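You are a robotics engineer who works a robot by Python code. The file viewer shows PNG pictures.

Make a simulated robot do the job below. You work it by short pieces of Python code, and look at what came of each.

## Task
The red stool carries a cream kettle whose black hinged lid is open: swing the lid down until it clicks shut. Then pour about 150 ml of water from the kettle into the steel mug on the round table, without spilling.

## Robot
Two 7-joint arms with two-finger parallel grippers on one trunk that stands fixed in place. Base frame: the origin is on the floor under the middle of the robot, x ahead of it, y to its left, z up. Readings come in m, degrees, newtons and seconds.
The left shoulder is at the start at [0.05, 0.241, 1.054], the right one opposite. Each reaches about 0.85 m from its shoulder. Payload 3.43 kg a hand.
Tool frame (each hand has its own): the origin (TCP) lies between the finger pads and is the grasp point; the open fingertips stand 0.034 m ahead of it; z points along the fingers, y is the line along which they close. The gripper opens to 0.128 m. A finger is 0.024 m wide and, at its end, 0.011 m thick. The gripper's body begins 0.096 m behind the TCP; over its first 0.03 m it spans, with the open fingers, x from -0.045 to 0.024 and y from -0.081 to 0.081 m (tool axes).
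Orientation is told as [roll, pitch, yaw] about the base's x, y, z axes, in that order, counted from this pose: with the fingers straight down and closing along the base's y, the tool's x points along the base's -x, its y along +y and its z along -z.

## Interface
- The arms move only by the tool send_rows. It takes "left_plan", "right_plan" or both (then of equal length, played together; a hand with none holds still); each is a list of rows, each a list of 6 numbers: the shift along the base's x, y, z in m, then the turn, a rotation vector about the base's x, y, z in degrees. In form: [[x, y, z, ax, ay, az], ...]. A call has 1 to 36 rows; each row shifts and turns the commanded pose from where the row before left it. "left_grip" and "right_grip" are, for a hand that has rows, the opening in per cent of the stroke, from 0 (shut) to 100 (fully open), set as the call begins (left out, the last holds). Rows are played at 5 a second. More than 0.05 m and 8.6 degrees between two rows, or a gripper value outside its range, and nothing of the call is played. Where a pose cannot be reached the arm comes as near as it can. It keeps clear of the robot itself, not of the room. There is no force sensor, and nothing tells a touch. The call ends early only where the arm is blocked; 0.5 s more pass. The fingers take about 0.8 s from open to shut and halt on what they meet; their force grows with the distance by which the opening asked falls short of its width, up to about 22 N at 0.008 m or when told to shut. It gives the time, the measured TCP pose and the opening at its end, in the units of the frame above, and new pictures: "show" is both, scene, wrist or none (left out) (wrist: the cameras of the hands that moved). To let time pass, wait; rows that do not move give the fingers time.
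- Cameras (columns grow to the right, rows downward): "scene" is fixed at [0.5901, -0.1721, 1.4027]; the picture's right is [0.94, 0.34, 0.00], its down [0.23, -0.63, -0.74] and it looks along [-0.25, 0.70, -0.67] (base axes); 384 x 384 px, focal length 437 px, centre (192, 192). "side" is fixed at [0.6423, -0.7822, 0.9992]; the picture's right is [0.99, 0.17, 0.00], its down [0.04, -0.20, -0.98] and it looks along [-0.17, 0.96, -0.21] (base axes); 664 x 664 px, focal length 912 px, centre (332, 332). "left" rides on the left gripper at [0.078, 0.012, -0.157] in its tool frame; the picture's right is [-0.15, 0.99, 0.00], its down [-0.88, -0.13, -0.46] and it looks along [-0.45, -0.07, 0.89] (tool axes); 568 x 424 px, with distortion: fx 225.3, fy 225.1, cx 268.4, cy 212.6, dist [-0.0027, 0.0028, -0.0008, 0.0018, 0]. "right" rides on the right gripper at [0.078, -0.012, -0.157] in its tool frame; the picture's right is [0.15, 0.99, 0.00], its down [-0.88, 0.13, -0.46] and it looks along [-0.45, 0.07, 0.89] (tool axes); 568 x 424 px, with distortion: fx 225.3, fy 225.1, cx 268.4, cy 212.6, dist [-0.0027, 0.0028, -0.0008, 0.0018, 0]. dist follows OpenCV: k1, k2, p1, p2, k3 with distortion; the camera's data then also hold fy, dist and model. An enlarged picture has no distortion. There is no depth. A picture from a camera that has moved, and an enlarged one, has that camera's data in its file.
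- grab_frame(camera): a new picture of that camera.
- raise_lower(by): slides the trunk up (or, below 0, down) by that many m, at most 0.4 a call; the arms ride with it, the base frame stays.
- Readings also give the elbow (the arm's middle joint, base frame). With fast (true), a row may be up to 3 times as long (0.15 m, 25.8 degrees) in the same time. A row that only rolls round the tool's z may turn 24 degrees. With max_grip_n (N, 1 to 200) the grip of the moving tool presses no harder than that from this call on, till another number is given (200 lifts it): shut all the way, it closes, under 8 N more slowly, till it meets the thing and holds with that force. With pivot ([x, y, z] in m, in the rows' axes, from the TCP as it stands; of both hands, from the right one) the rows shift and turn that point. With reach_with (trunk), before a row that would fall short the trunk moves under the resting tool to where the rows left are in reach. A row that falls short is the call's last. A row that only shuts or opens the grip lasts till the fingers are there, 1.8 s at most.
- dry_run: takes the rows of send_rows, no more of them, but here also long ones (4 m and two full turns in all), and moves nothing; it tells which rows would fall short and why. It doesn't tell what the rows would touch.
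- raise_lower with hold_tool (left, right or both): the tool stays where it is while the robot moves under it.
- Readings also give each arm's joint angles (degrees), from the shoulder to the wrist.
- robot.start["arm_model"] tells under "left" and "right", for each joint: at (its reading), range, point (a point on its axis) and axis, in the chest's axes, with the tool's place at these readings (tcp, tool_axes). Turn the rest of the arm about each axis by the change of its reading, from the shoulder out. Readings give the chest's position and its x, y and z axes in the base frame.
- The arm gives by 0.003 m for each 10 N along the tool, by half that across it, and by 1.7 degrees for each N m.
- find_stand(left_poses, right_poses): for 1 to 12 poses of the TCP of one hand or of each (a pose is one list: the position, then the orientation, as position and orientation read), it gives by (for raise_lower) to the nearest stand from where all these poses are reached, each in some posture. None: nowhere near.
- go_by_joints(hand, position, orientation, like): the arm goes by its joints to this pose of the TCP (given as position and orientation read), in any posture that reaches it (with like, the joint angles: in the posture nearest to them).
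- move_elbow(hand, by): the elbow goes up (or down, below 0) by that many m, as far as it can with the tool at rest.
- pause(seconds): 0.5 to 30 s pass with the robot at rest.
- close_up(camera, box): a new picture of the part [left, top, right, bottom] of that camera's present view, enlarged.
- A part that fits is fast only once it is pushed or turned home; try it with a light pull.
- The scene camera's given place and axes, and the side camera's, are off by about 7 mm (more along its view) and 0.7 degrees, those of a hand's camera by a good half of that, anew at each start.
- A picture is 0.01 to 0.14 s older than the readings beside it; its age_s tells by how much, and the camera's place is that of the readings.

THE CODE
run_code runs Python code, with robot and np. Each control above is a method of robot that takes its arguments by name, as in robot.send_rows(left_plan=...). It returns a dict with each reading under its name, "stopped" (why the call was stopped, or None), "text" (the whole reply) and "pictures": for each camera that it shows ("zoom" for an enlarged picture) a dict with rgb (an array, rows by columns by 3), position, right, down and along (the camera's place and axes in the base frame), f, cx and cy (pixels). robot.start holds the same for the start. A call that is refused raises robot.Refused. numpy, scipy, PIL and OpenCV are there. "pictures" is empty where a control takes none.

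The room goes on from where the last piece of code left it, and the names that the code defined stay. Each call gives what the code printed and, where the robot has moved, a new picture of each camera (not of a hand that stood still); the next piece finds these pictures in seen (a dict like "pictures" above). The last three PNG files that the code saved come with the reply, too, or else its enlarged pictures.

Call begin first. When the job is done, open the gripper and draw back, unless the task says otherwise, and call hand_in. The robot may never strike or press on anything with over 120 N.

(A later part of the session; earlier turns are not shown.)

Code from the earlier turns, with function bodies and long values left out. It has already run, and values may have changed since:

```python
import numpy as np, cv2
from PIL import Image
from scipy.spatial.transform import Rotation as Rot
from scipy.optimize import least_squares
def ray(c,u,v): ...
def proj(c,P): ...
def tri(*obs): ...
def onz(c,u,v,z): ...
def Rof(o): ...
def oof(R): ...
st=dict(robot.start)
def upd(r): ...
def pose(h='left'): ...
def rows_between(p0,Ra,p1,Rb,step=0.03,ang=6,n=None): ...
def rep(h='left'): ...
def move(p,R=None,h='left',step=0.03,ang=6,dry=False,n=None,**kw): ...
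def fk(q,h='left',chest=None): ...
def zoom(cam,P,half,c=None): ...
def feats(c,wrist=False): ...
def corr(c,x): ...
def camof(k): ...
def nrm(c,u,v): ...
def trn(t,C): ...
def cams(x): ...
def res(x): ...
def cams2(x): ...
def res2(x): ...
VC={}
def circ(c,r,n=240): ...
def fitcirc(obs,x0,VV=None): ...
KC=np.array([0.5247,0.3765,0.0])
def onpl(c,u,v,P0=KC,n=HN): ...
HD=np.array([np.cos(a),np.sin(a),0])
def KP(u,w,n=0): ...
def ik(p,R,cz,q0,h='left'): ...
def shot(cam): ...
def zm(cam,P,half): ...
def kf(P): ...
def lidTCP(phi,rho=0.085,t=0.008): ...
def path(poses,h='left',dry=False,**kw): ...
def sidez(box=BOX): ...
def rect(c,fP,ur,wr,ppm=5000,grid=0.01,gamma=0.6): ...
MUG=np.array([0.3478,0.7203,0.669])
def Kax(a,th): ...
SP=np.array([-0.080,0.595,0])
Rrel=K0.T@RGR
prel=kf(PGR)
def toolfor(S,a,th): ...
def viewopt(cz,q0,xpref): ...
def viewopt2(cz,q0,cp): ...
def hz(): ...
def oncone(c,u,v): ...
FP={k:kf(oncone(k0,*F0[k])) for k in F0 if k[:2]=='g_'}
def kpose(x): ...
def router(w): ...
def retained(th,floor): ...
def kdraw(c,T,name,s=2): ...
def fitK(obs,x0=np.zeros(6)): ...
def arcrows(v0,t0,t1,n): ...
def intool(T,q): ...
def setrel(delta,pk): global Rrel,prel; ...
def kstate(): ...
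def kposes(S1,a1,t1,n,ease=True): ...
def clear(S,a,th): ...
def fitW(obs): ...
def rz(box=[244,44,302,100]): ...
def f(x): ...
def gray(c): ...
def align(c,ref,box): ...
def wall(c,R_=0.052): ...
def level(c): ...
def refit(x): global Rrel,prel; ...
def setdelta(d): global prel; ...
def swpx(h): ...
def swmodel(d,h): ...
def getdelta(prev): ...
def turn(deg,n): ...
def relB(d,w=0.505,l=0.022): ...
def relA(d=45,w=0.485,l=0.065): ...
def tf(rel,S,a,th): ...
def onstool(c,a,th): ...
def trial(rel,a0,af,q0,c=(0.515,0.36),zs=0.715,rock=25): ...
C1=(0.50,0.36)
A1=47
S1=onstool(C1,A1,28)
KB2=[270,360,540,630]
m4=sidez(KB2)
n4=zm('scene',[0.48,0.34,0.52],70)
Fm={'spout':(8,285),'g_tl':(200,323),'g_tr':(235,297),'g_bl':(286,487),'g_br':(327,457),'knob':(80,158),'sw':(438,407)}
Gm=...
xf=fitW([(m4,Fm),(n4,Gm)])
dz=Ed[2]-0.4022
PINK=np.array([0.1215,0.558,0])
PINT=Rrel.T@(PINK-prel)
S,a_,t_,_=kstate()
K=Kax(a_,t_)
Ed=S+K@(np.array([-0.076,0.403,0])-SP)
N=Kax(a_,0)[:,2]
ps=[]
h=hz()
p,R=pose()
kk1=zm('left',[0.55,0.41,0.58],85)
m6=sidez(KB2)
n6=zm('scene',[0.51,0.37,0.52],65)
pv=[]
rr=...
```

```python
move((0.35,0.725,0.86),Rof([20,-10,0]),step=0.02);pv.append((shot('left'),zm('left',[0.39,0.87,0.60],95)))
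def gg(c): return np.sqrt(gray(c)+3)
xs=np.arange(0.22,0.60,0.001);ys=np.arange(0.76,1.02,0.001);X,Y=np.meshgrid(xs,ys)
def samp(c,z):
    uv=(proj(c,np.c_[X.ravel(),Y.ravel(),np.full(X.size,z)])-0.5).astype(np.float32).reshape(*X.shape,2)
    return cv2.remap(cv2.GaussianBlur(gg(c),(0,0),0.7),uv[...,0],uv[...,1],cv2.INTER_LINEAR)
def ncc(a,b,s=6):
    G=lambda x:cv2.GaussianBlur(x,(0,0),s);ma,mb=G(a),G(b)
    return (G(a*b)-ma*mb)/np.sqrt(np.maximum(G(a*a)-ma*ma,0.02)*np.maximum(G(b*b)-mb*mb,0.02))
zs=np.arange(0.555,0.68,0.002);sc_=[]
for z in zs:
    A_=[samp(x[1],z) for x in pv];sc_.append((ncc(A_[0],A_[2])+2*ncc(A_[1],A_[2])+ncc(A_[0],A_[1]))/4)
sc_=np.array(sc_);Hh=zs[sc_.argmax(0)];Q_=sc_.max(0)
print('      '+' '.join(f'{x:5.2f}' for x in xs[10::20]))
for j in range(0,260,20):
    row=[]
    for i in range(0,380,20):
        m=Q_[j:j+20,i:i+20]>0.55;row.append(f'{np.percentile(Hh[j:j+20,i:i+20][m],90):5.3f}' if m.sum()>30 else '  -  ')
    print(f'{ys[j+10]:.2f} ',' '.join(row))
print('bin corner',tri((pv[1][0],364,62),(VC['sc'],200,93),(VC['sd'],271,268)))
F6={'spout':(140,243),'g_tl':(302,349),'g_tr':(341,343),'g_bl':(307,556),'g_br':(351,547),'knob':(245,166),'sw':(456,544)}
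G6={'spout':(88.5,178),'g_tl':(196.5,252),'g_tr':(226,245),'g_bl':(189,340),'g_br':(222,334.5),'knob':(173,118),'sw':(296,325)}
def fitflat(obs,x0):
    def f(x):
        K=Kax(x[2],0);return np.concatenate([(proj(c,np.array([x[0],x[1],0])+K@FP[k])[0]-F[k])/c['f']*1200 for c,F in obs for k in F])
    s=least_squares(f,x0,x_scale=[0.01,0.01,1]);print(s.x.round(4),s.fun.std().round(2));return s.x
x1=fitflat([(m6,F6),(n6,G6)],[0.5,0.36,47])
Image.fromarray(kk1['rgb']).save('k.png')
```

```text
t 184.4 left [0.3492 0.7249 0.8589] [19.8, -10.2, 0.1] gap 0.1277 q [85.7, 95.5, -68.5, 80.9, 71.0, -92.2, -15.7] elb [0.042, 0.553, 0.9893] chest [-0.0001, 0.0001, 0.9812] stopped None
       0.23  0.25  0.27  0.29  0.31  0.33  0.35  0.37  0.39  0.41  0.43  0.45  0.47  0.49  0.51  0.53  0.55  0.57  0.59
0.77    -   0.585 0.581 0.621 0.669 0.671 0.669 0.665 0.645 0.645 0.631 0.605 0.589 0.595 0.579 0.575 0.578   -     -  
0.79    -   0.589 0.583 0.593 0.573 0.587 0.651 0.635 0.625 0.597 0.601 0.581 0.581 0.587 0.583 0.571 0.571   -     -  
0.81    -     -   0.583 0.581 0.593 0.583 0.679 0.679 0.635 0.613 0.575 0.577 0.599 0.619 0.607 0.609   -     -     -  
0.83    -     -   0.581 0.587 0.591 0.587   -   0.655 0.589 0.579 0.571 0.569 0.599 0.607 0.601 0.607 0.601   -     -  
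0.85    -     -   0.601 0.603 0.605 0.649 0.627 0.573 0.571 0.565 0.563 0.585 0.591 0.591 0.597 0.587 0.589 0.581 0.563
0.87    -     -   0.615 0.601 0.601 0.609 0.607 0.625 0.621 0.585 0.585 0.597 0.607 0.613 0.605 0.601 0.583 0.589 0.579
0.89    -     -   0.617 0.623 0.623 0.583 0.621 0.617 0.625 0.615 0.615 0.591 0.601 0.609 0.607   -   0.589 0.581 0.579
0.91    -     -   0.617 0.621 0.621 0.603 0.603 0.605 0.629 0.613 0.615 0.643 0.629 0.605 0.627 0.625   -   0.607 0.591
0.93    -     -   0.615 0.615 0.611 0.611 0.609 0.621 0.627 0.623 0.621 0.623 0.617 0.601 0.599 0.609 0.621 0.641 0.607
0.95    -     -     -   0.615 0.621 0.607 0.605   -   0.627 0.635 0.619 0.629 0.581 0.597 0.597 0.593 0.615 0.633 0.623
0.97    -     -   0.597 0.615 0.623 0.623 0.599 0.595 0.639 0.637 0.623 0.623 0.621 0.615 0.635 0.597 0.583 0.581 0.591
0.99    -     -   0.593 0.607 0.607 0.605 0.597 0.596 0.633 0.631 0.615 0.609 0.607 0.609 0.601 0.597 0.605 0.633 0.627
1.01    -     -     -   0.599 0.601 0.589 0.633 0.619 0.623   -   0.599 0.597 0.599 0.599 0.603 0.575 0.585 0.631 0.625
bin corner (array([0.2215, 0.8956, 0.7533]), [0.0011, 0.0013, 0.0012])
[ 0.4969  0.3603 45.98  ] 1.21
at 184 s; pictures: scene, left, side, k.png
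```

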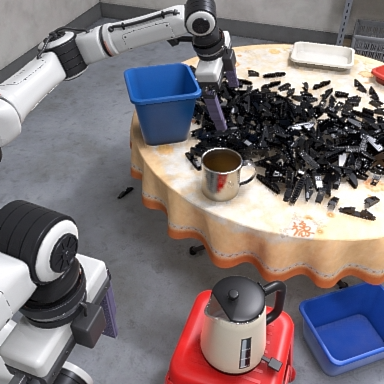

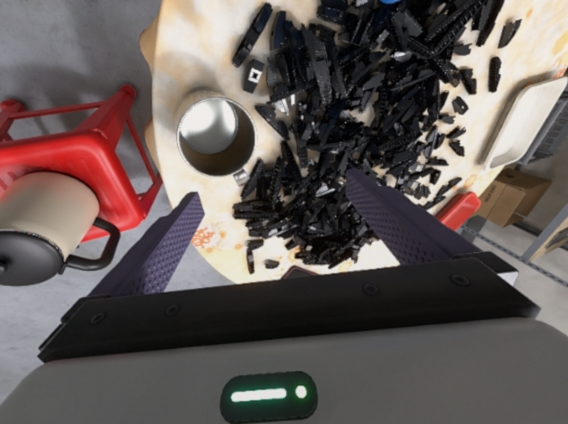

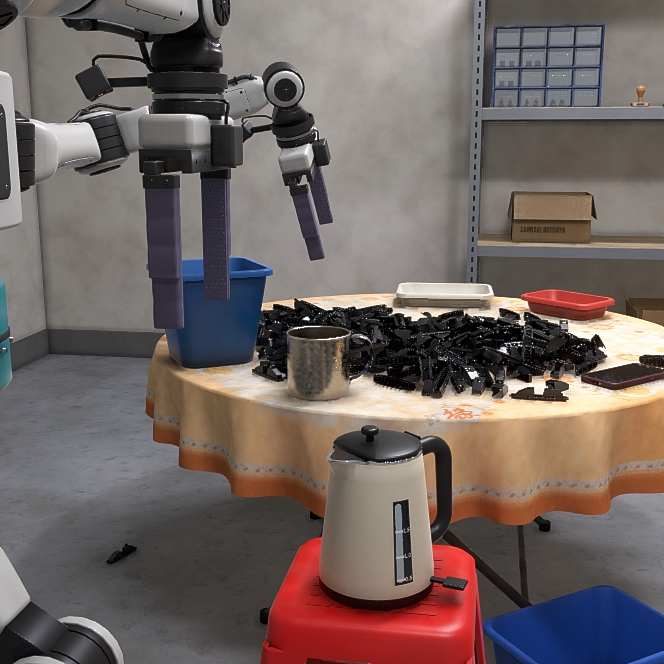

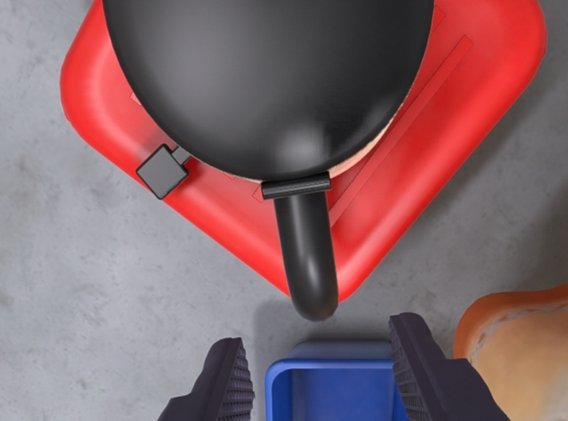

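```python
KC0,HD0=KC.copy(),HD.copy()
KC=np.array([x1[0],x1[1],0]);A1=x1[2];HD=Kax(A1,0)[:,0];HN=Kax(A1,0)[:,2]
print('handle',kf(onz(kk1,300,200,0.58)),kf(onz(kk1,315,295,0.565)),'hinge',kf(onz(kk1,296,185,0.598)))
rb=relB(34,0.508,0.022)
PB,RB_=tf(rb,KP(-0.08,0.595),A1,0);print(PB,oof(RB_))
move((0.44,0.50,0.80),Rof([0,0,60]),step=0.025,ang=6,left_grip=34)
r=upd(robot.raise_lower(by=-0.08,hold_tool='left'));rep()
pre=PB-0.16*RB_[:,2];print(pre)
rr=move(pre,RB_,dry=True)
if 'every row' in rr['text']:
    move(pre,RB_,step=0.02,ang=5)
    rr=move(PB,RB_,dry=True)
b1=zm('left',KP(0.11,0.52),80)
```

```text
handle [ 0.0692  0.58   -0.0008] [ 0.1174  0.565  -0.0014] hinge [ 6.11e-02  5.98e-01 -4.00e-04]
[0.57973502 0.45573037 0.51794845] [  0.          34.         135.97996147]
t 187.1 left [0.442  0.5    0.7982] [0.3, -0.1, 60.3] gap 0.0433 q [77.9, 74.3, -65.7, 86.4, 85.7, -102.5, 71.1] elb [0.1533, 0.5339, 0.9735] chest [-0.0003, -0.0007, 0.9851] stopped None
t 189.0 left [0.4423 0.5004 0.7983] [0.2, 0.0, 60.1] gap 0.0433 q [92.6, 70.9, -68.4, 81.5, 87.0, -113.9, 70.2] elb [0.1732, 0.5285, 0.9154] chest [0.0001, 0.001, 0.9019] stopped None
[0.5153968  0.51790457 0.65059446]
every row is in reach
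t 192.8 left [0.5161 0.5181 0.6518] [0.5, 34.2, 136.0] gap 0.0433 q [63.3, 77.3, -66.1, 68.5, 115.3, -67.3, 118.9] elb [0.1282, 0.5419, 0.8708] chest [0.0001, 0.001, 0.9018] stopped None
every row is in reach
at 193 s; pictures: scene, right, left, side, 271_zoom.png
```

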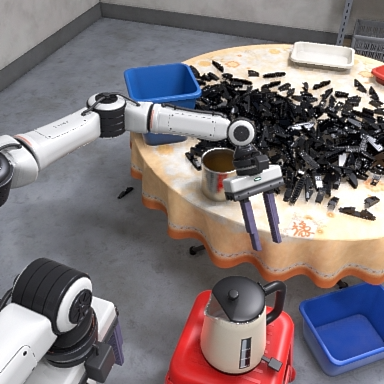

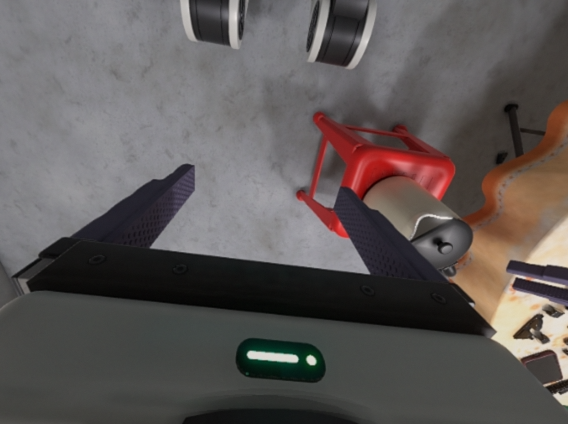

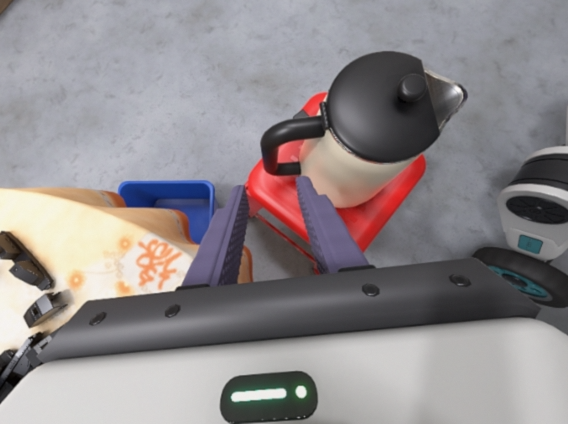

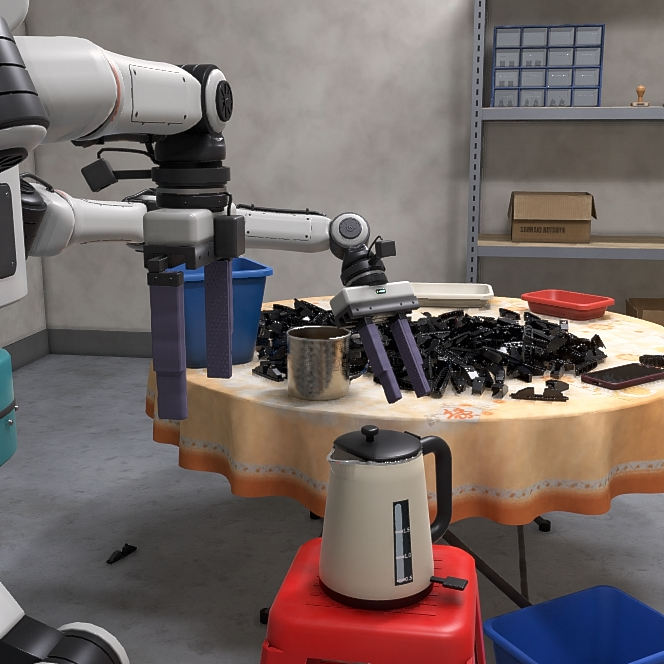

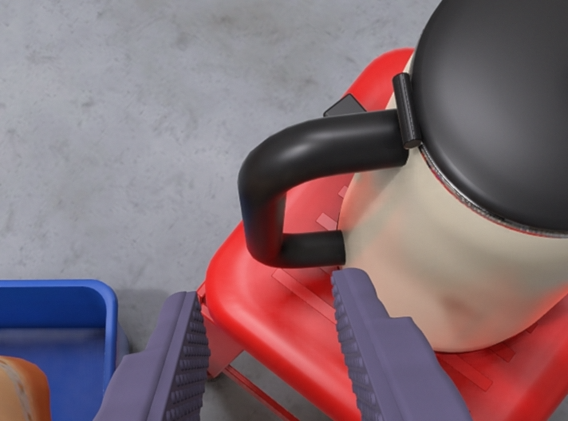

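```python
Image.fromarray(rect(b1,KP,(0.03,0.17),(0.41,0.62),4000)).save('r.png')
def relB2(d,w,l):
    pb,Rb=relB(d,w,l);c=np.array([0.128-(w-0.48)*0.064,w,0]);Q=Rot.from_rotvec([0,0,np.radians(3.7)]).as_matrix()
    return c+Q@(pb-c),Q@Rb
rb=relB2(34,0.513,0.022);print(rb[0],rb[1].round(3))
PB,RB_=tf(rb,KP(-0.08,0.595),A1,0)
move(PB-0.10*RB_[:,2],RB_,step=0.015,ang=2,left_grip=31)
r=upd(robot.raise_lower(by=-0.03,hold_tool='left'));rep()
move(PB-0.035*RB_[:,2],RB_,step=0.01)
b2=zm('left',KP(0.11,0.53),90);Image.fromarray(b2['rgb']).save('h.png')
m7=sidez([330,340,510,560]);Image.fromarray(m7['rgb']).save('k.png')
```

```text
[ 0.125246    0.52292771 -0.00671031] [[-0.036 -0.998  0.053]
 [ 0.558 -0.065 -0.827]
 [ 0.829  0.     0.559]]
t 194.4 left [0.5341 0.4886 0.6052] [-4.5, 33.8, 133.7] gap 0.0395 q [58.5, 75.1, -67.9, 73.3, 111.5, -55.7, 121.6] elb [0.1364, 0.5355, 0.8581] chest [0.0001, 0.001, 0.9018] stopped None
t 195.5 left [0.5344 0.4887 0.6057] [-4.5, 33.8, 133.8] gap 0.0395 q [64.3, 76.6, -70.6, 74.9, 111.2, -58.6, 124.0] elb [0.1341, 0.5387, 0.838] chest [0.0003, 0.0007, 0.8715] stopped None
t 197.4 left [0.5634 0.4673 0.5515] [-4.9, 34.0, 132.7] gap 0.0395 q [60.3, 68.5, -71.3, 68.2, 110.3, -53.1, 121.4] elb [0.1697, 0.5233, 0.811] chest [0.0004, 0.0007, 0.8715] stopped None
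at 197 s; pictures: scene, right, left, side, r.png, h.png, k.png
```

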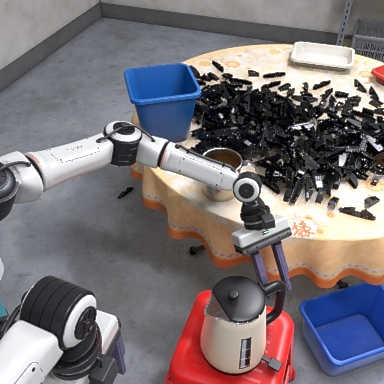

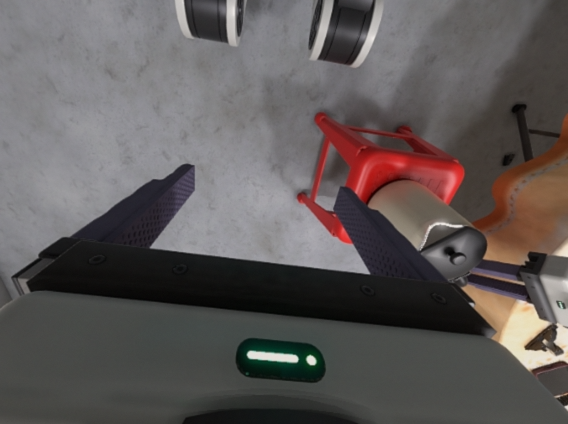

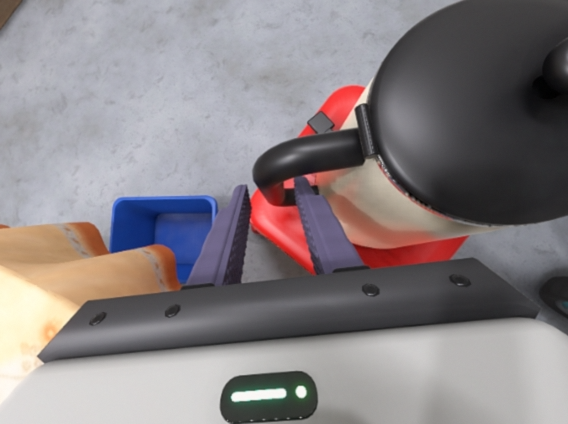

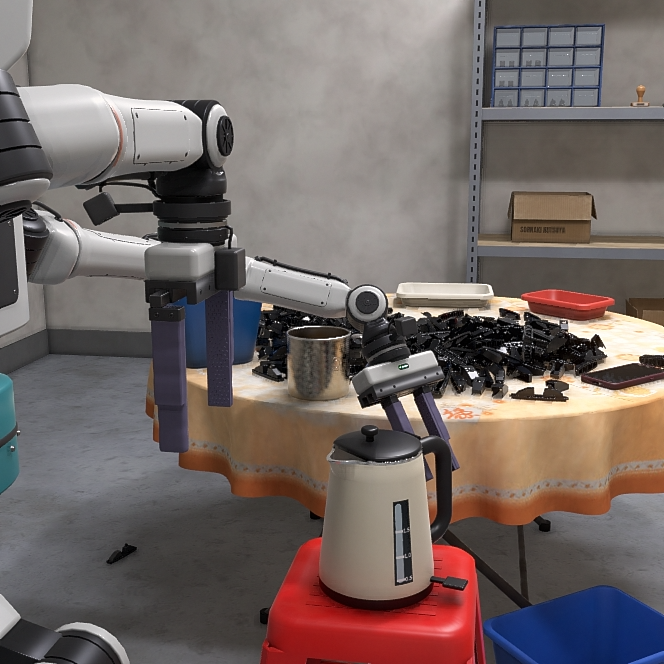

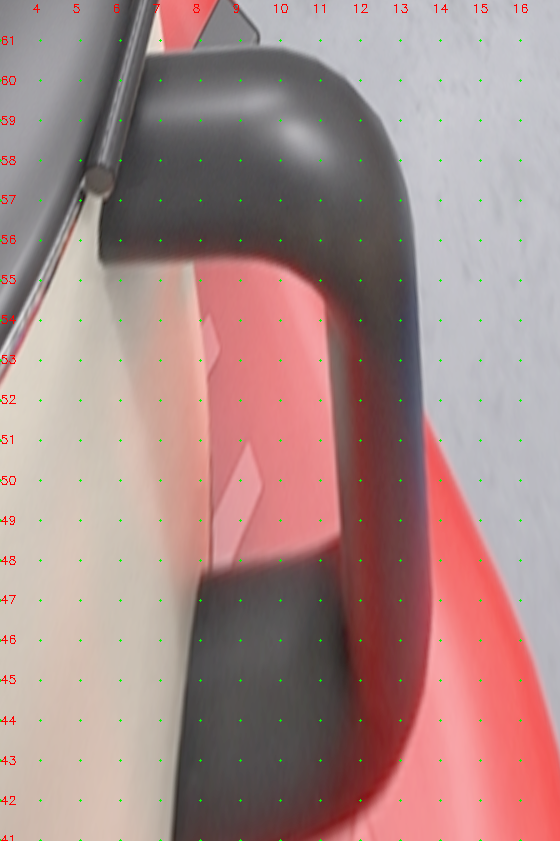

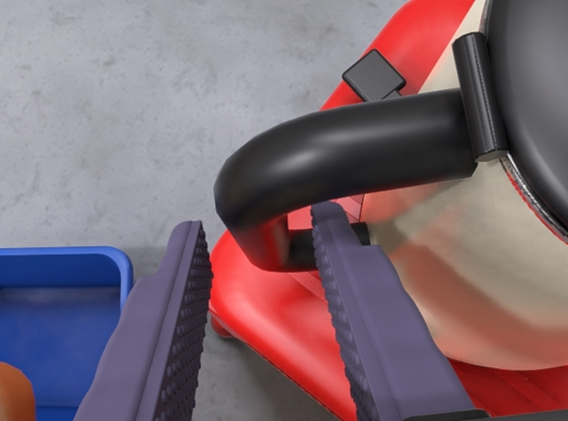

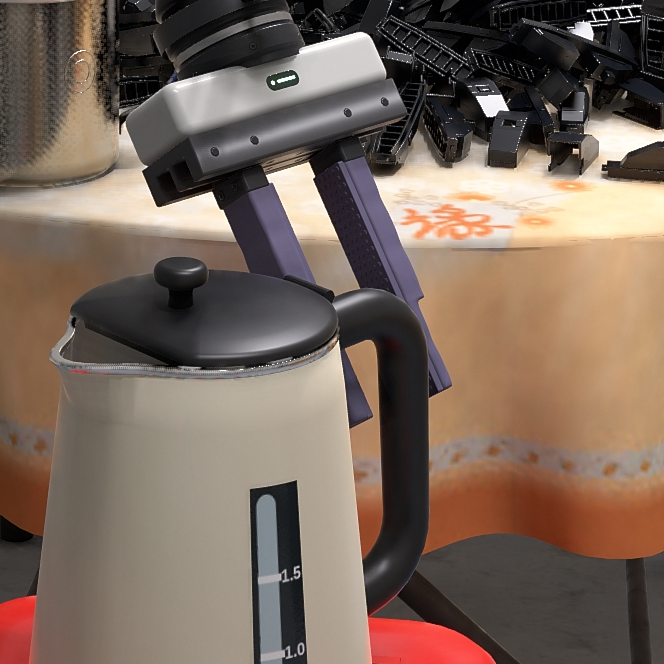

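```python
move(PB-0.012*RB_[:,2]-0.0005*HD,RB_,step=0.006)
move(PB-0.0005*HD,RB_,step=0.003)
print(kf(pose()[0]),rb[0])
b3=zm('left',KP(0.09,0.56),140)
m8=sidez([330,340,510,560]);n8=zm('scene',KP(0.08,0.57),45)
Image.fromarray(b3['rgb']).save('h.png');Image.fromarray(m8['rgb']).save('k.png');Image.fromarray(cv2.resize(n8['rgb'],None,fx=2,fy=2,interpolation=cv2.INTER_CUBIC)).save('k2.png')
print(align(m8,m7,(60,250,300,380))[1])
```

```text
t 198.5 left [0.5725 0.4581 0.5333] [-4.4, 33.7, 133.7] gap 0.0395 q [59.4, 65.3, -71.6, 65.3, 109.6, -51.9, 121.7] elb [0.1802, 0.5149, 0.8013] chest [0.0004, 0.0007, 0.8715] stopped None
t 199.9 left [0.5788 0.4545 0.5228] [-4.4, 33.7, 133.7] gap 0.0395 q [58.8, 63.2, -71.5, 63.0, 109.6, -51.3, 120.7] elb [0.1859, 0.5088, 0.7982] chest [0.0004, 0.0007, 0.8715] stopped None
[ 0.1247  0.5228 -0.0065] [ 0.125246    0.52292771 -0.00671031]
(-0.0, 0.06, 0.92)
at 200 s; pictures: scene, left, side, h.png, k.png, k2.png
```

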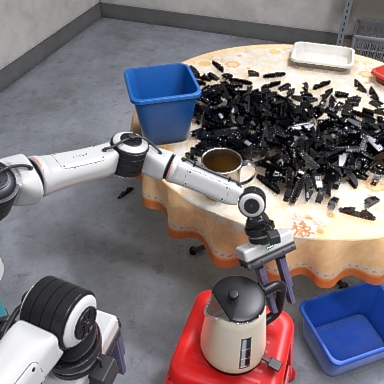

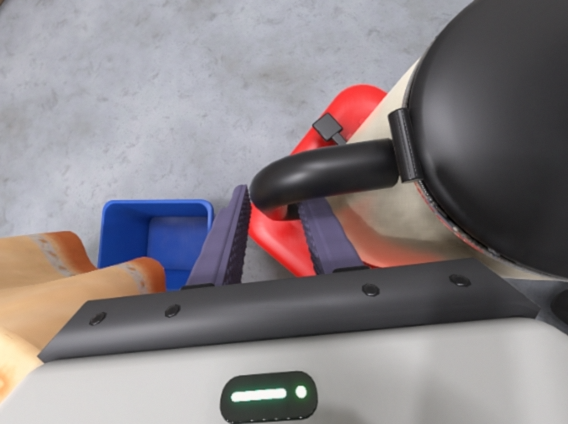

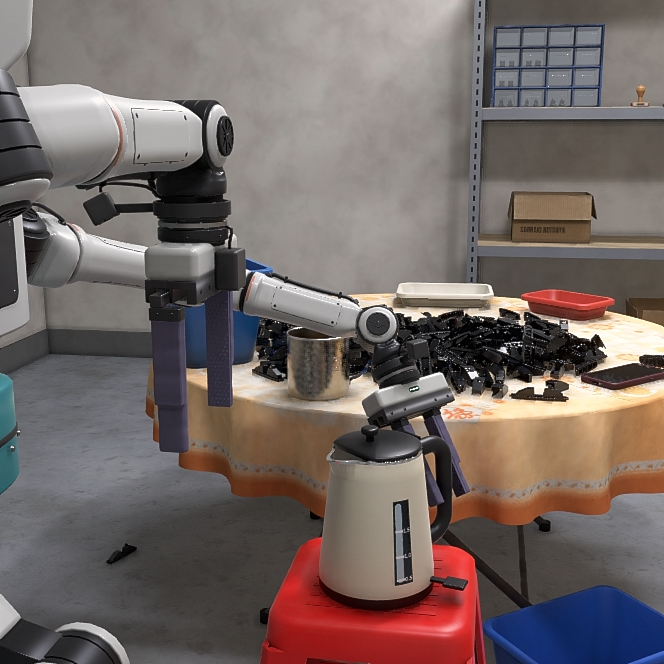

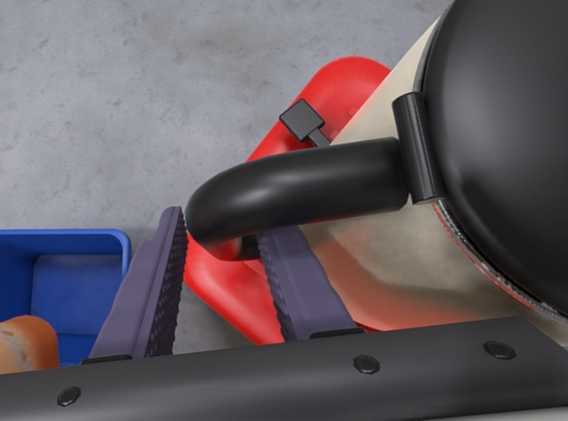

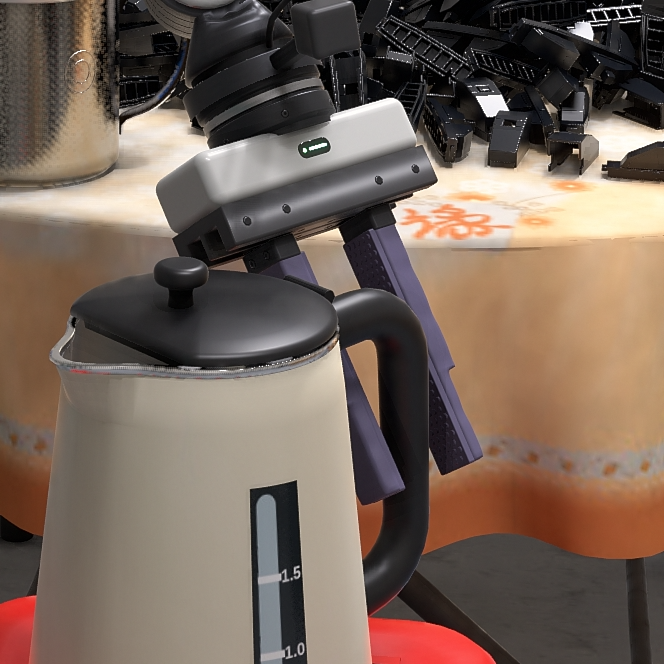

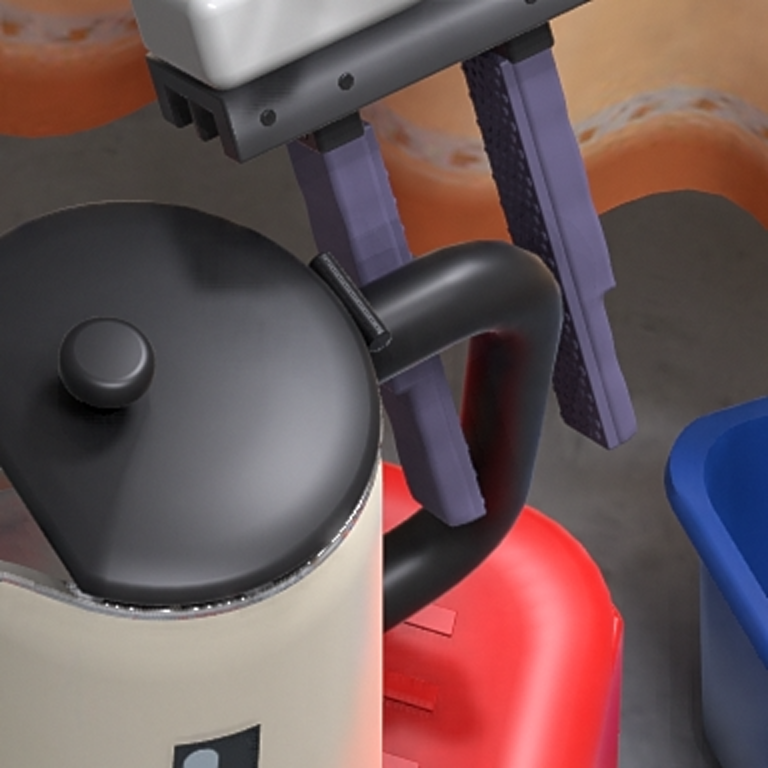

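```python
p,R=pose()
r=upd(robot.send_rows(left_plan=[list(map(float,np.r_[0.0025*R[:,2],0,0,0]))]*2+[[0]*6],left_grip=23));rep()
r=upd(robot.send_rows(left_plan=[[0]*6]*5,left_grip=0));rep()
p,R=pose();K=Kax(A1,0);Rrel=K.T@R;prel=kf(p).astype(float);print(prel,kstate())
GB=[220,70,460,260]
def hz2(): return robot.close_up(camera='left',box=GB)['pictures']['zoom']
g0=hz2()
print(align(sidez([330,340,510,560]),m7,(60,250,300,380))[1])
Ed=KP(-0.076,0.403)
r=upd(robot.send_rows(left_plan=[list(map(float,np.r_[0,0,0,HN*1.0]))]*12,pivot=list(map(float,Ed-p))));rep();print(kstate())
g1=hz2();m9=sidez(KB2)
Image.fromarray(np.hstack([g0['rgb'],g1['rgb']])).save('h.png');Image.fromarray(m9['rgb']).save('k.png')
```

```text
t 200.7 left [0.5797 0.4538 0.5183] [-4.3, 34.0, 133.7] gap 0.0295 q [58.4, 62.6, -71.3, 62.1, 110.0, -51.0, 120.0] elb [0.1918, 0.5088, 0.7942] chest [0.0004, 0.0007, 0.8715] stopped None
t 202.3 left [0.5797 0.4533 0.5181] [-4.2, 34.0, 133.6] gap 0.0232 q [58.4, 62.5, -71.2, 62.0, 110.0, -51.1, 119.9] elb [0.1885, 0.5083, 0.7962] chest [0.0003, 0.0007, 0.8715] stopped None
[ 0.1244  0.5181 -0.005 ] (array([0.4413, 0.3028, 0.595 ]), 45.98, 0.0, -0.0)
(1.35, -0.12, 0.85)
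t 205.1 left [0.5621 0.4342 0.5565] [-19.0, 33.0, 125.9] gap 0.0232 q [58.9, 74.1, -74.3, 87.4, 90.8, -38.4, 139.6] elb [0.1417, 0.5357, 0.8217] chest [0.0008, 0.001, 0.8715] stopped None
(array([0.4166, 0.2743, 0.5879]), 46.44, 12.36, 0.4)
at 205 s; pictures: scene, left, side, h.png, k.png
```

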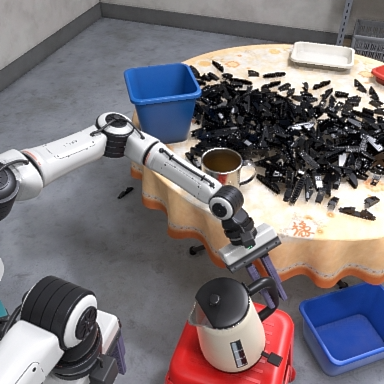

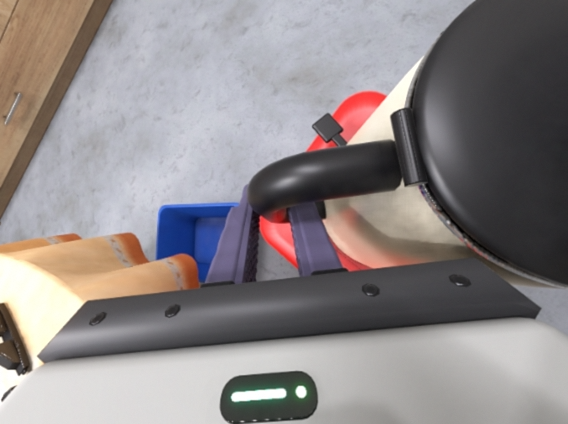

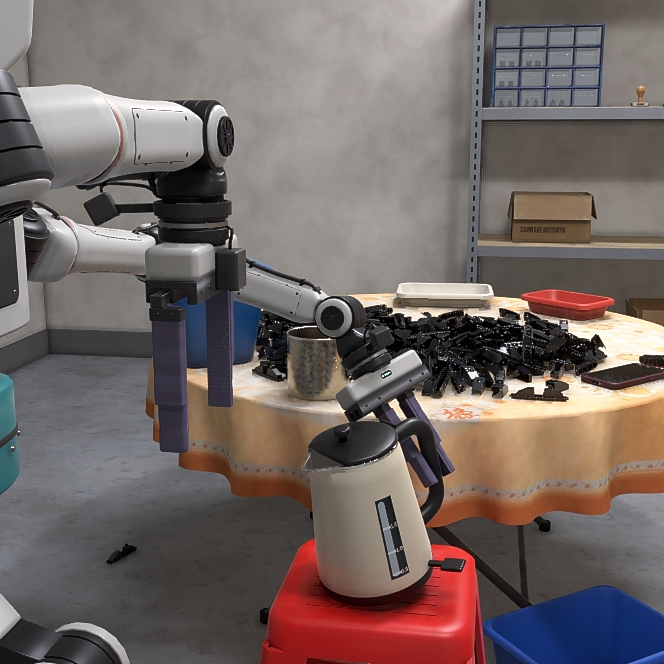

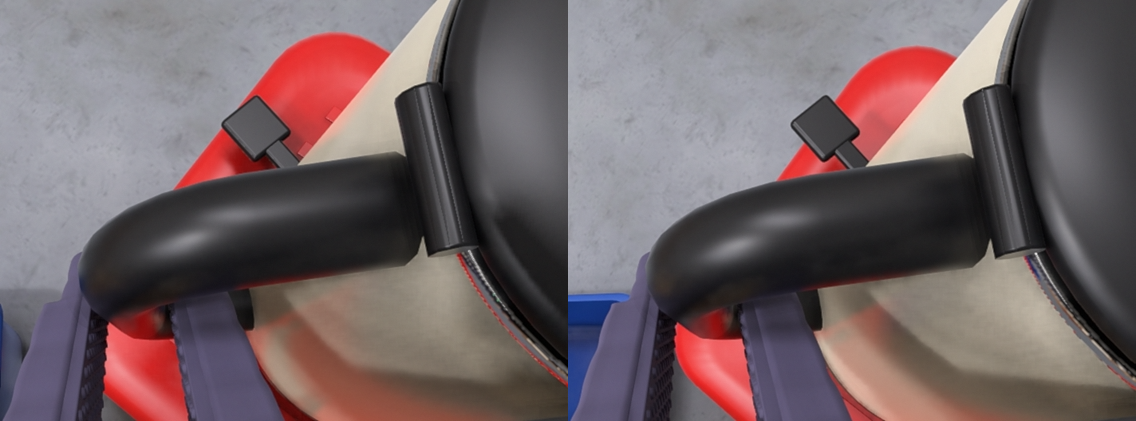

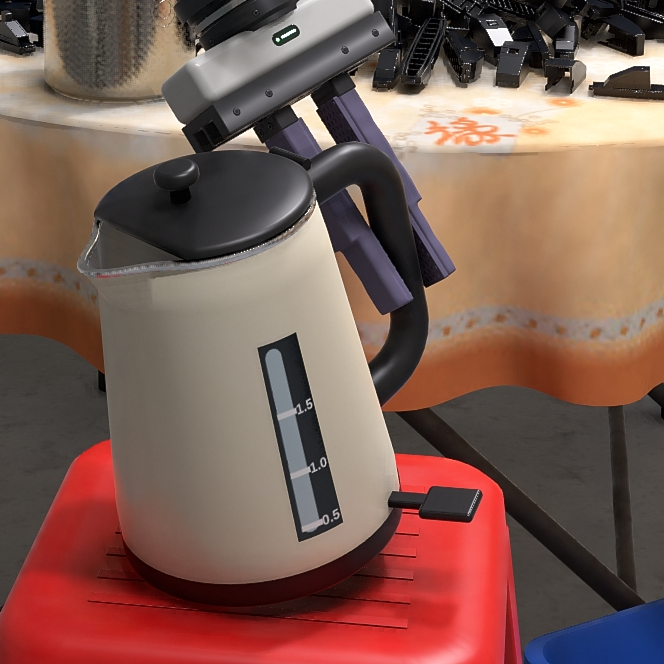

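```python
p,R=pose()
r=upd(robot.send_rows(left_plan=[list(map(float,np.r_[0,0,0,HN*1.25]))]*14,pivot=list(map(float,Ed-p))));rep();print(kstate())
r=upd(robot.send_rows(left_plan=[[0,0,0.002,0,0,0]]*8));rep();print(kstate())
g2=hz2()
r=upd(robot.pause(seconds=3));rep()
g3=hz2();m9=sidez([230,340,520,630])
print(align(g2,g0,(380,80,500,260))[1],align(g3,g0,(380,80,500,260))[1],align(g3,g0,(215,90,300,170))[1])
Image.fromarray(np.hstack([g0['rgb'],g3['rgb']])).save('h.png');Image.fromarray(m9['rgb']).save('k.png')
```

```text
t 208.4 left [0.522  0.3945 0.5994] [-38.2, 28.0, 115.6] gap 0.0232 q [28.7, 81.3, -44.0, 114.9, 47.4, -40.6, 172.5] elb [0.0917, 0.5465, 0.8217] chest [-0.0001, 0.0003, 0.8682] stopped None
(array([0.3755, 0.2361, 0.5653]), 45.89, 29.61, 0.02)
t 210.4 left [0.5237 0.3945 0.6182] [-38.6, 27.9, 115.4] gap 0.0243 q [30.4, 82.1, -42.9, 115.7, 50.0, -42.4, 170.9] elb [0.0907, 0.5472, 0.8275] chest [0.0001, 0.0004, 0.8682] stopped None
(array([0.3773, 0.2363, 0.5827]), 45.88, 29.98, 0.05)
t 213.4 left [0.5247 0.395  0.6181] [-38.4, 28.0, 115.8] gap 0.0243 q [30.3, 82.3, -42.8, 116.0, 49.8, -42.6, 171.7] elb [0.0915, 0.5466, 0.8302] chest [0.0002, 0.0005, 0.8682] stopped None
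(7.79, 8.11, 0.79) (8.3, 8.31, 0.79) (-154.96, 149.07, 0.72)
at 213 s; pictures: scene, left, side, h.png, k.png
```

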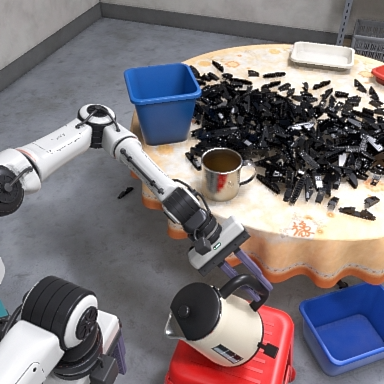

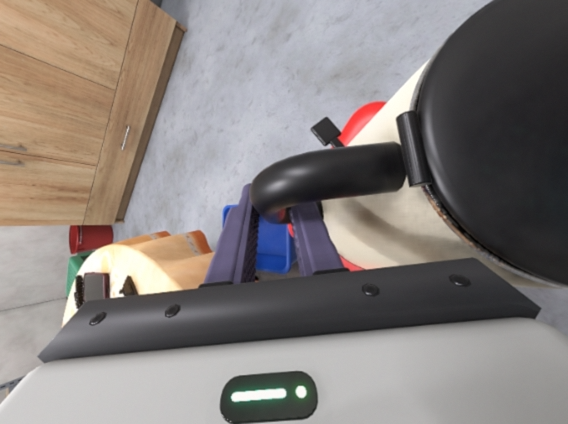

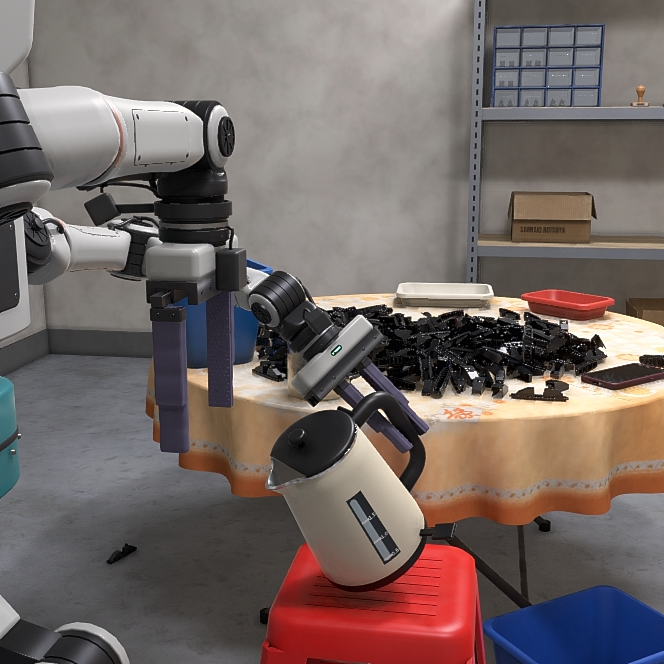

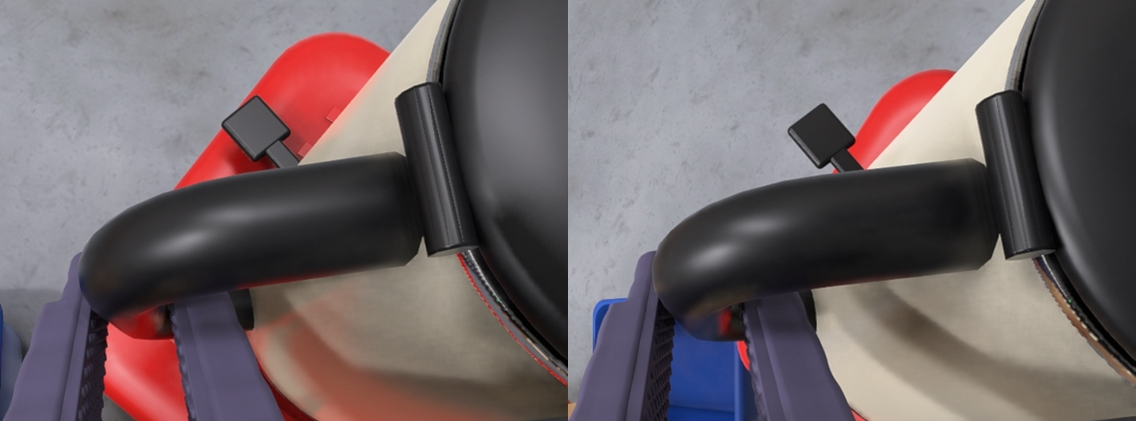

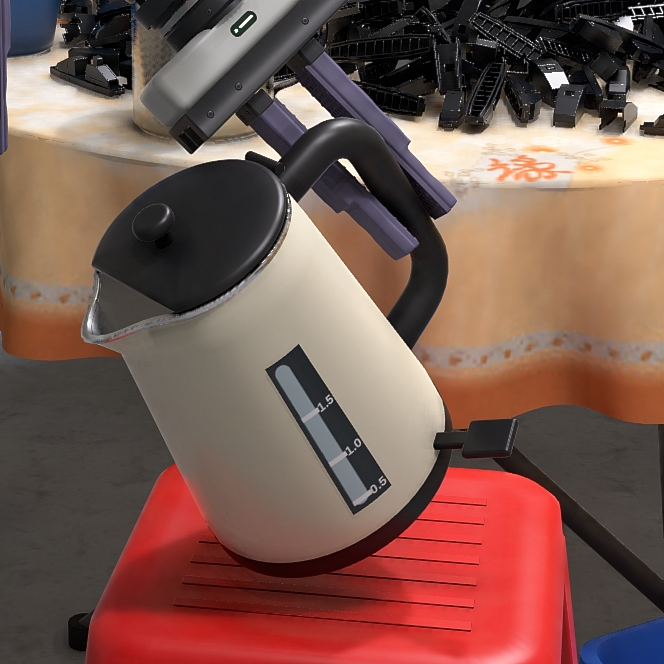

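```python
r=upd(robot.move_elbow(hand='left',by=-0.07));rep();print(kstate())
S,a_,t_,_=kstate()
ps=kposes(S+[-0.005,0.02,0.08],A1,42,22);rr=path(ps,dry=True)
if 'every row' in rr['text']:
    path(ps);print(kstate())
g4=hz2();print(align(g4,g0,(380,80,500,260))[1])
AF=62;U=Kax(AF,0)[:,0];SM=MUG*[1,1,0]+0.02*U
for z,th in ((0.775,50),(0.745,56),(0.725,62),(0.715,66),(0.705,71)): print(th,clear(SM+[0,0,z],AF,th),ik(*toolfor(SM+[0,0,z],AF,th),1.02,np.array([16,53,58,59,45,-53,72.])))
```

```text
t 214.7 left [0.5245 0.3955 0.6175] [-38.0, 28.0, 115.8] gap 0.0248 q [4.8, 68.6, -8.9, 115.3, 49.9, -53.4, 157.9] elb [0.0769, 0.5284, 0.7581] chest [0.0004, 0.0011, 0.8729] stopped None
(array([0.3782, 0.2368, 0.584 ]), 46.0, 29.45, -0.04)
every row is in reach
t 219.9 left [0.5116 0.4053 0.7443] [-50.9, 23.0, 110.5] gap 0.0231 q [3.2, 70.7, 9.9, 126.7, 49.6, -67.0, 155.9] elb [0.0755, 0.535, 0.7738] chest [0.0014, 0.0009, 0.8716] stopped None
(array([0.3747, 0.255 , 0.6643]), 46.29, 42.11, -0.07)
(-6.44, 5.78, 0.78)
50 (0.068, array([0.427, 0.869, 0.653])) (array([ 73.,  69.,  24.,   8.,  45., -54.,  47.]), 8.8)
56 (0.055, array([0.432, 0.879, 0.639])) (array([ 46.,  64.,  44.,  27.,  51., -58.,  48.]), 0.0)
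62 (0.046, array([0.437, 0.888, 0.637])) (array([ 28.,  58.,  53.,  43.,  57., -56.,  50.]), 0.0)
66 (0.041, array([0.44 , 0.894, 0.639])) (array([ 22.,  54.,  57.,  51.,  59., -55.,  49.]), 0.0)
71 (0.037, array([0.443, 0.899, 0.644])) (array([ 17.,  49.,  61.,  59.,  61., -53.,  46.]), 0.0)
at 220 s; pictures: scene, left, side, 306_zoom.png
```

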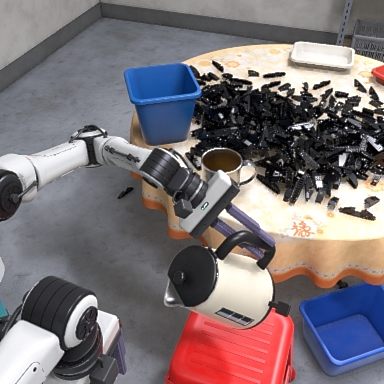

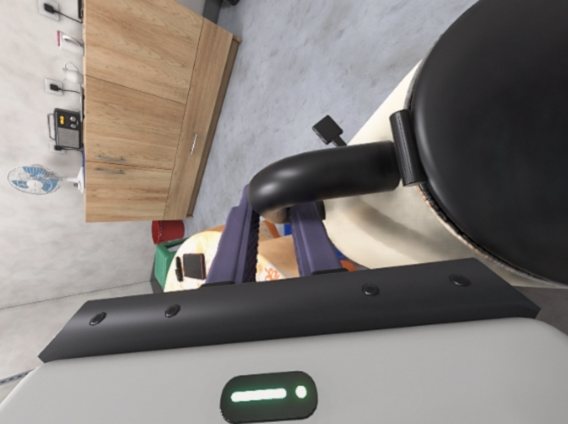

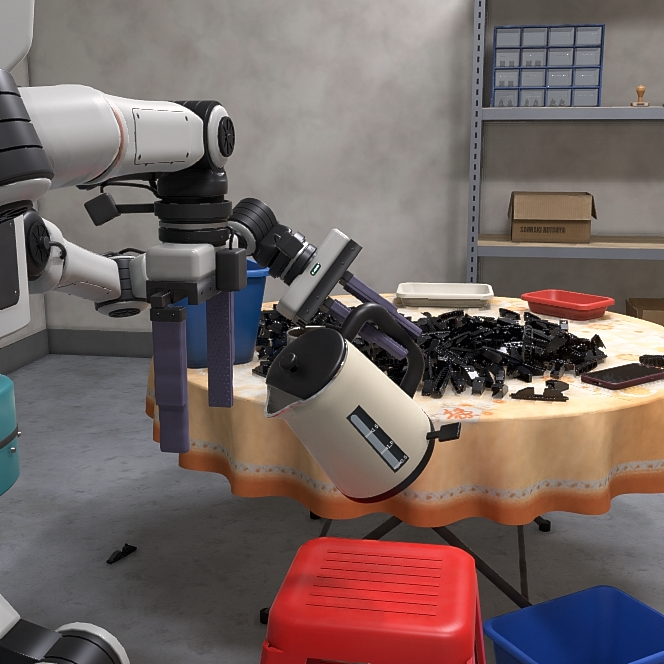

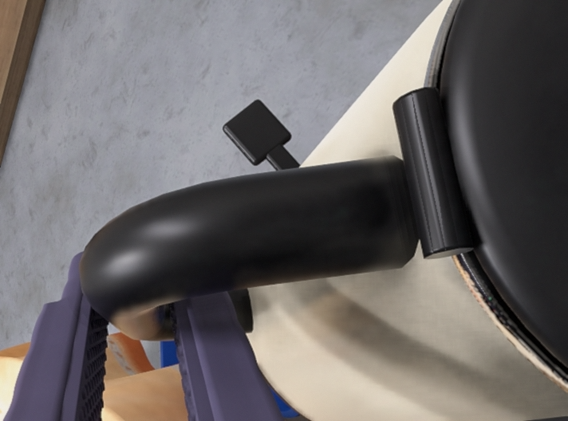

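```python
r=upd(robot.raise_lower(by=0.07,hold_tool='left'));rep()
S,a_,t_,_=kstate()
path(kposes((0.385,0.33,0.78),50,45,24));print(kstate())
r=upd(robot.raise_lower(by=0.09,hold_tool='left'));rep();print(kstate())
AF=68;U=Kax(AF,0)[:,0];SM=MUG*[1,1,0]+0.018*U
way=[((0.37,0.46,0.825),60,48),((0.352,0.61,0.825),AF,50),((0.35,0.69,0.795),AF,53),(SM+[0,0,0.755],AF,57),(SM+[0,0,0.733],AF,62),(SM+[0,0,0.714],AF,68),(SM+[0,0,0.70],AF,75)]
S,a0,t0,_=kstate();prev=(S,a0,t0);allp=[];q=np.array(st['left_joint angles'])
for wp in way:
    for s_ in (0.25,0.5,0.75,1):
        cur=[np.array(x)*(1-s_)+np.array(y)*s_ for x,y in zip(prev,wp)];allp.append(toolfor(*cur))
        q,e_=ik(*allp[-1],st['chest position'][2],q)
        if s_ in(0.5,1):print(np.round(cur[0],3),np.round(cur[1:],1),clear(*cur),q,e_)
    prev=wp
rr=path(allp,dry=True)
```

```text
t 221.7 left [0.5101 0.4046 0.7441] [-50.8, 23.1, 110.6] gap 0.0231 q [-6.3, 63.2, 8.8, 125.7, 39.0, -60.0, 154.5] elb [0.0555, 0.5201, 0.803] chest [0.001, 0.0004, 0.9428] stopped None
t 226.9 left [0.5098 0.4863 0.8702] [-53.8, 21.8, 112.6] gap 0.0231 q [-1.3, 70.0, 26.8, 118.4, 57.3, -69.9, 142.3] elb [0.0674, 0.535, 0.85] chest [0.0006, 0.0008, 0.9449] stopped None
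(array([0.3845, 0.3318, 0.7799]), 49.5, 45.04, 0.04)
t 229.0 left [0.5086 0.4862 0.8695] [-53.7, 21.9, 112.7] gap 0.0231 q [-9.7, 58.1, 24.8, 119.1, 46.3, -61.9, 138.4] elb [0.0405, 0.5072, 0.8805] chest [0.0012, 0.0002, 1.0377] stopped None
(array([0.3834, 0.3314, 0.7796]), 49.56, 44.92, 0.09)
[0.377 0.396 0.802] [54.8 46.5] (0.105, array([0.458, 0.511, 0.671])) [-14.  57.  38. 114.  51. -64. 131.] 0.0
[0.37  0.46  0.825] [60. 48.] (0.068, array([0.442, 0.585, 0.698])) [-15.  58.  47. 108.  54. -66. 124.] 0.0
[0.361 0.535 0.825] [64. 49.] (0.037, array([0.425, 0.666, 0.701])) [-15.  59.  53.  96.  57. -64. 114.] 0.0
[0.352 0.61  0.825] [68 50] (0.035, array([0.408, 0.748, 0.703])) [-13.  62.  55.  81.  60. -60. 104.] 0.0
[0.351 0.65  0.81 ] [68.  51.5] (0.04, array([0.408, 0.79 , 0.692])) [-10.  65.  52.  71.  64. -55.  96.] 0.0
[0.35  0.69  0.795] [68 53] (0.056, array([0.408, 0.833, 0.681])) [ -5.  68.  47.  59.  71. -51.  85.] 0.0
[0.352 0.713 0.775] [68. 55.] (0.061, array([0.412, 0.86 , 0.667])) [  0.  68.  42.  51.  75. -47.  77.] 0.0
[0.355 0.737 0.755] [68 57] (0.063, array([0.415, 0.887, 0.652])) [  9.  69.  36.  42.  79. -44.  66.] 0.0
[0.355 0.737 0.744] [68.  59.5] (0.057, array([0.417, 0.891, 0.648])) [  4.  66.  41.  47.  77. -42.  66.] 0.0
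[0.355 0.737 0.733] [68 62] (0.051, array([0.418, 0.895, 0.645])) [  0.  63.  45.  51.  76. -40.  66.] 0.0
[0.355 0.737 0.724] [68. 65.] (0.047, array([0.42 , 0.899, 0.644])) [ -3.  60.  48.  56.  75. -38.  65.] 0.0
[0.355 0.737 0.714] [68 68] (0.041, array([0.422, 0.903, 0.644])) [ -5.  57.  51.  60.  74. -36.  64.] 0.0
[0.355 0.737 0.707] [68.  71.5] (0.038, array([0.423, 0.906, 0.648])) [ -7.  53.  53.  65.  74. -34.  62.] 0.0
[0.355 0.737 0.7  ] [68 75] (0.035, array([0.424, 0.909, 0.652])) [ -8.  50.  55.  69.  73. -32.  59.] 0.0
every row is in reach
at 229 s; pictures: scene, right, left, side
```

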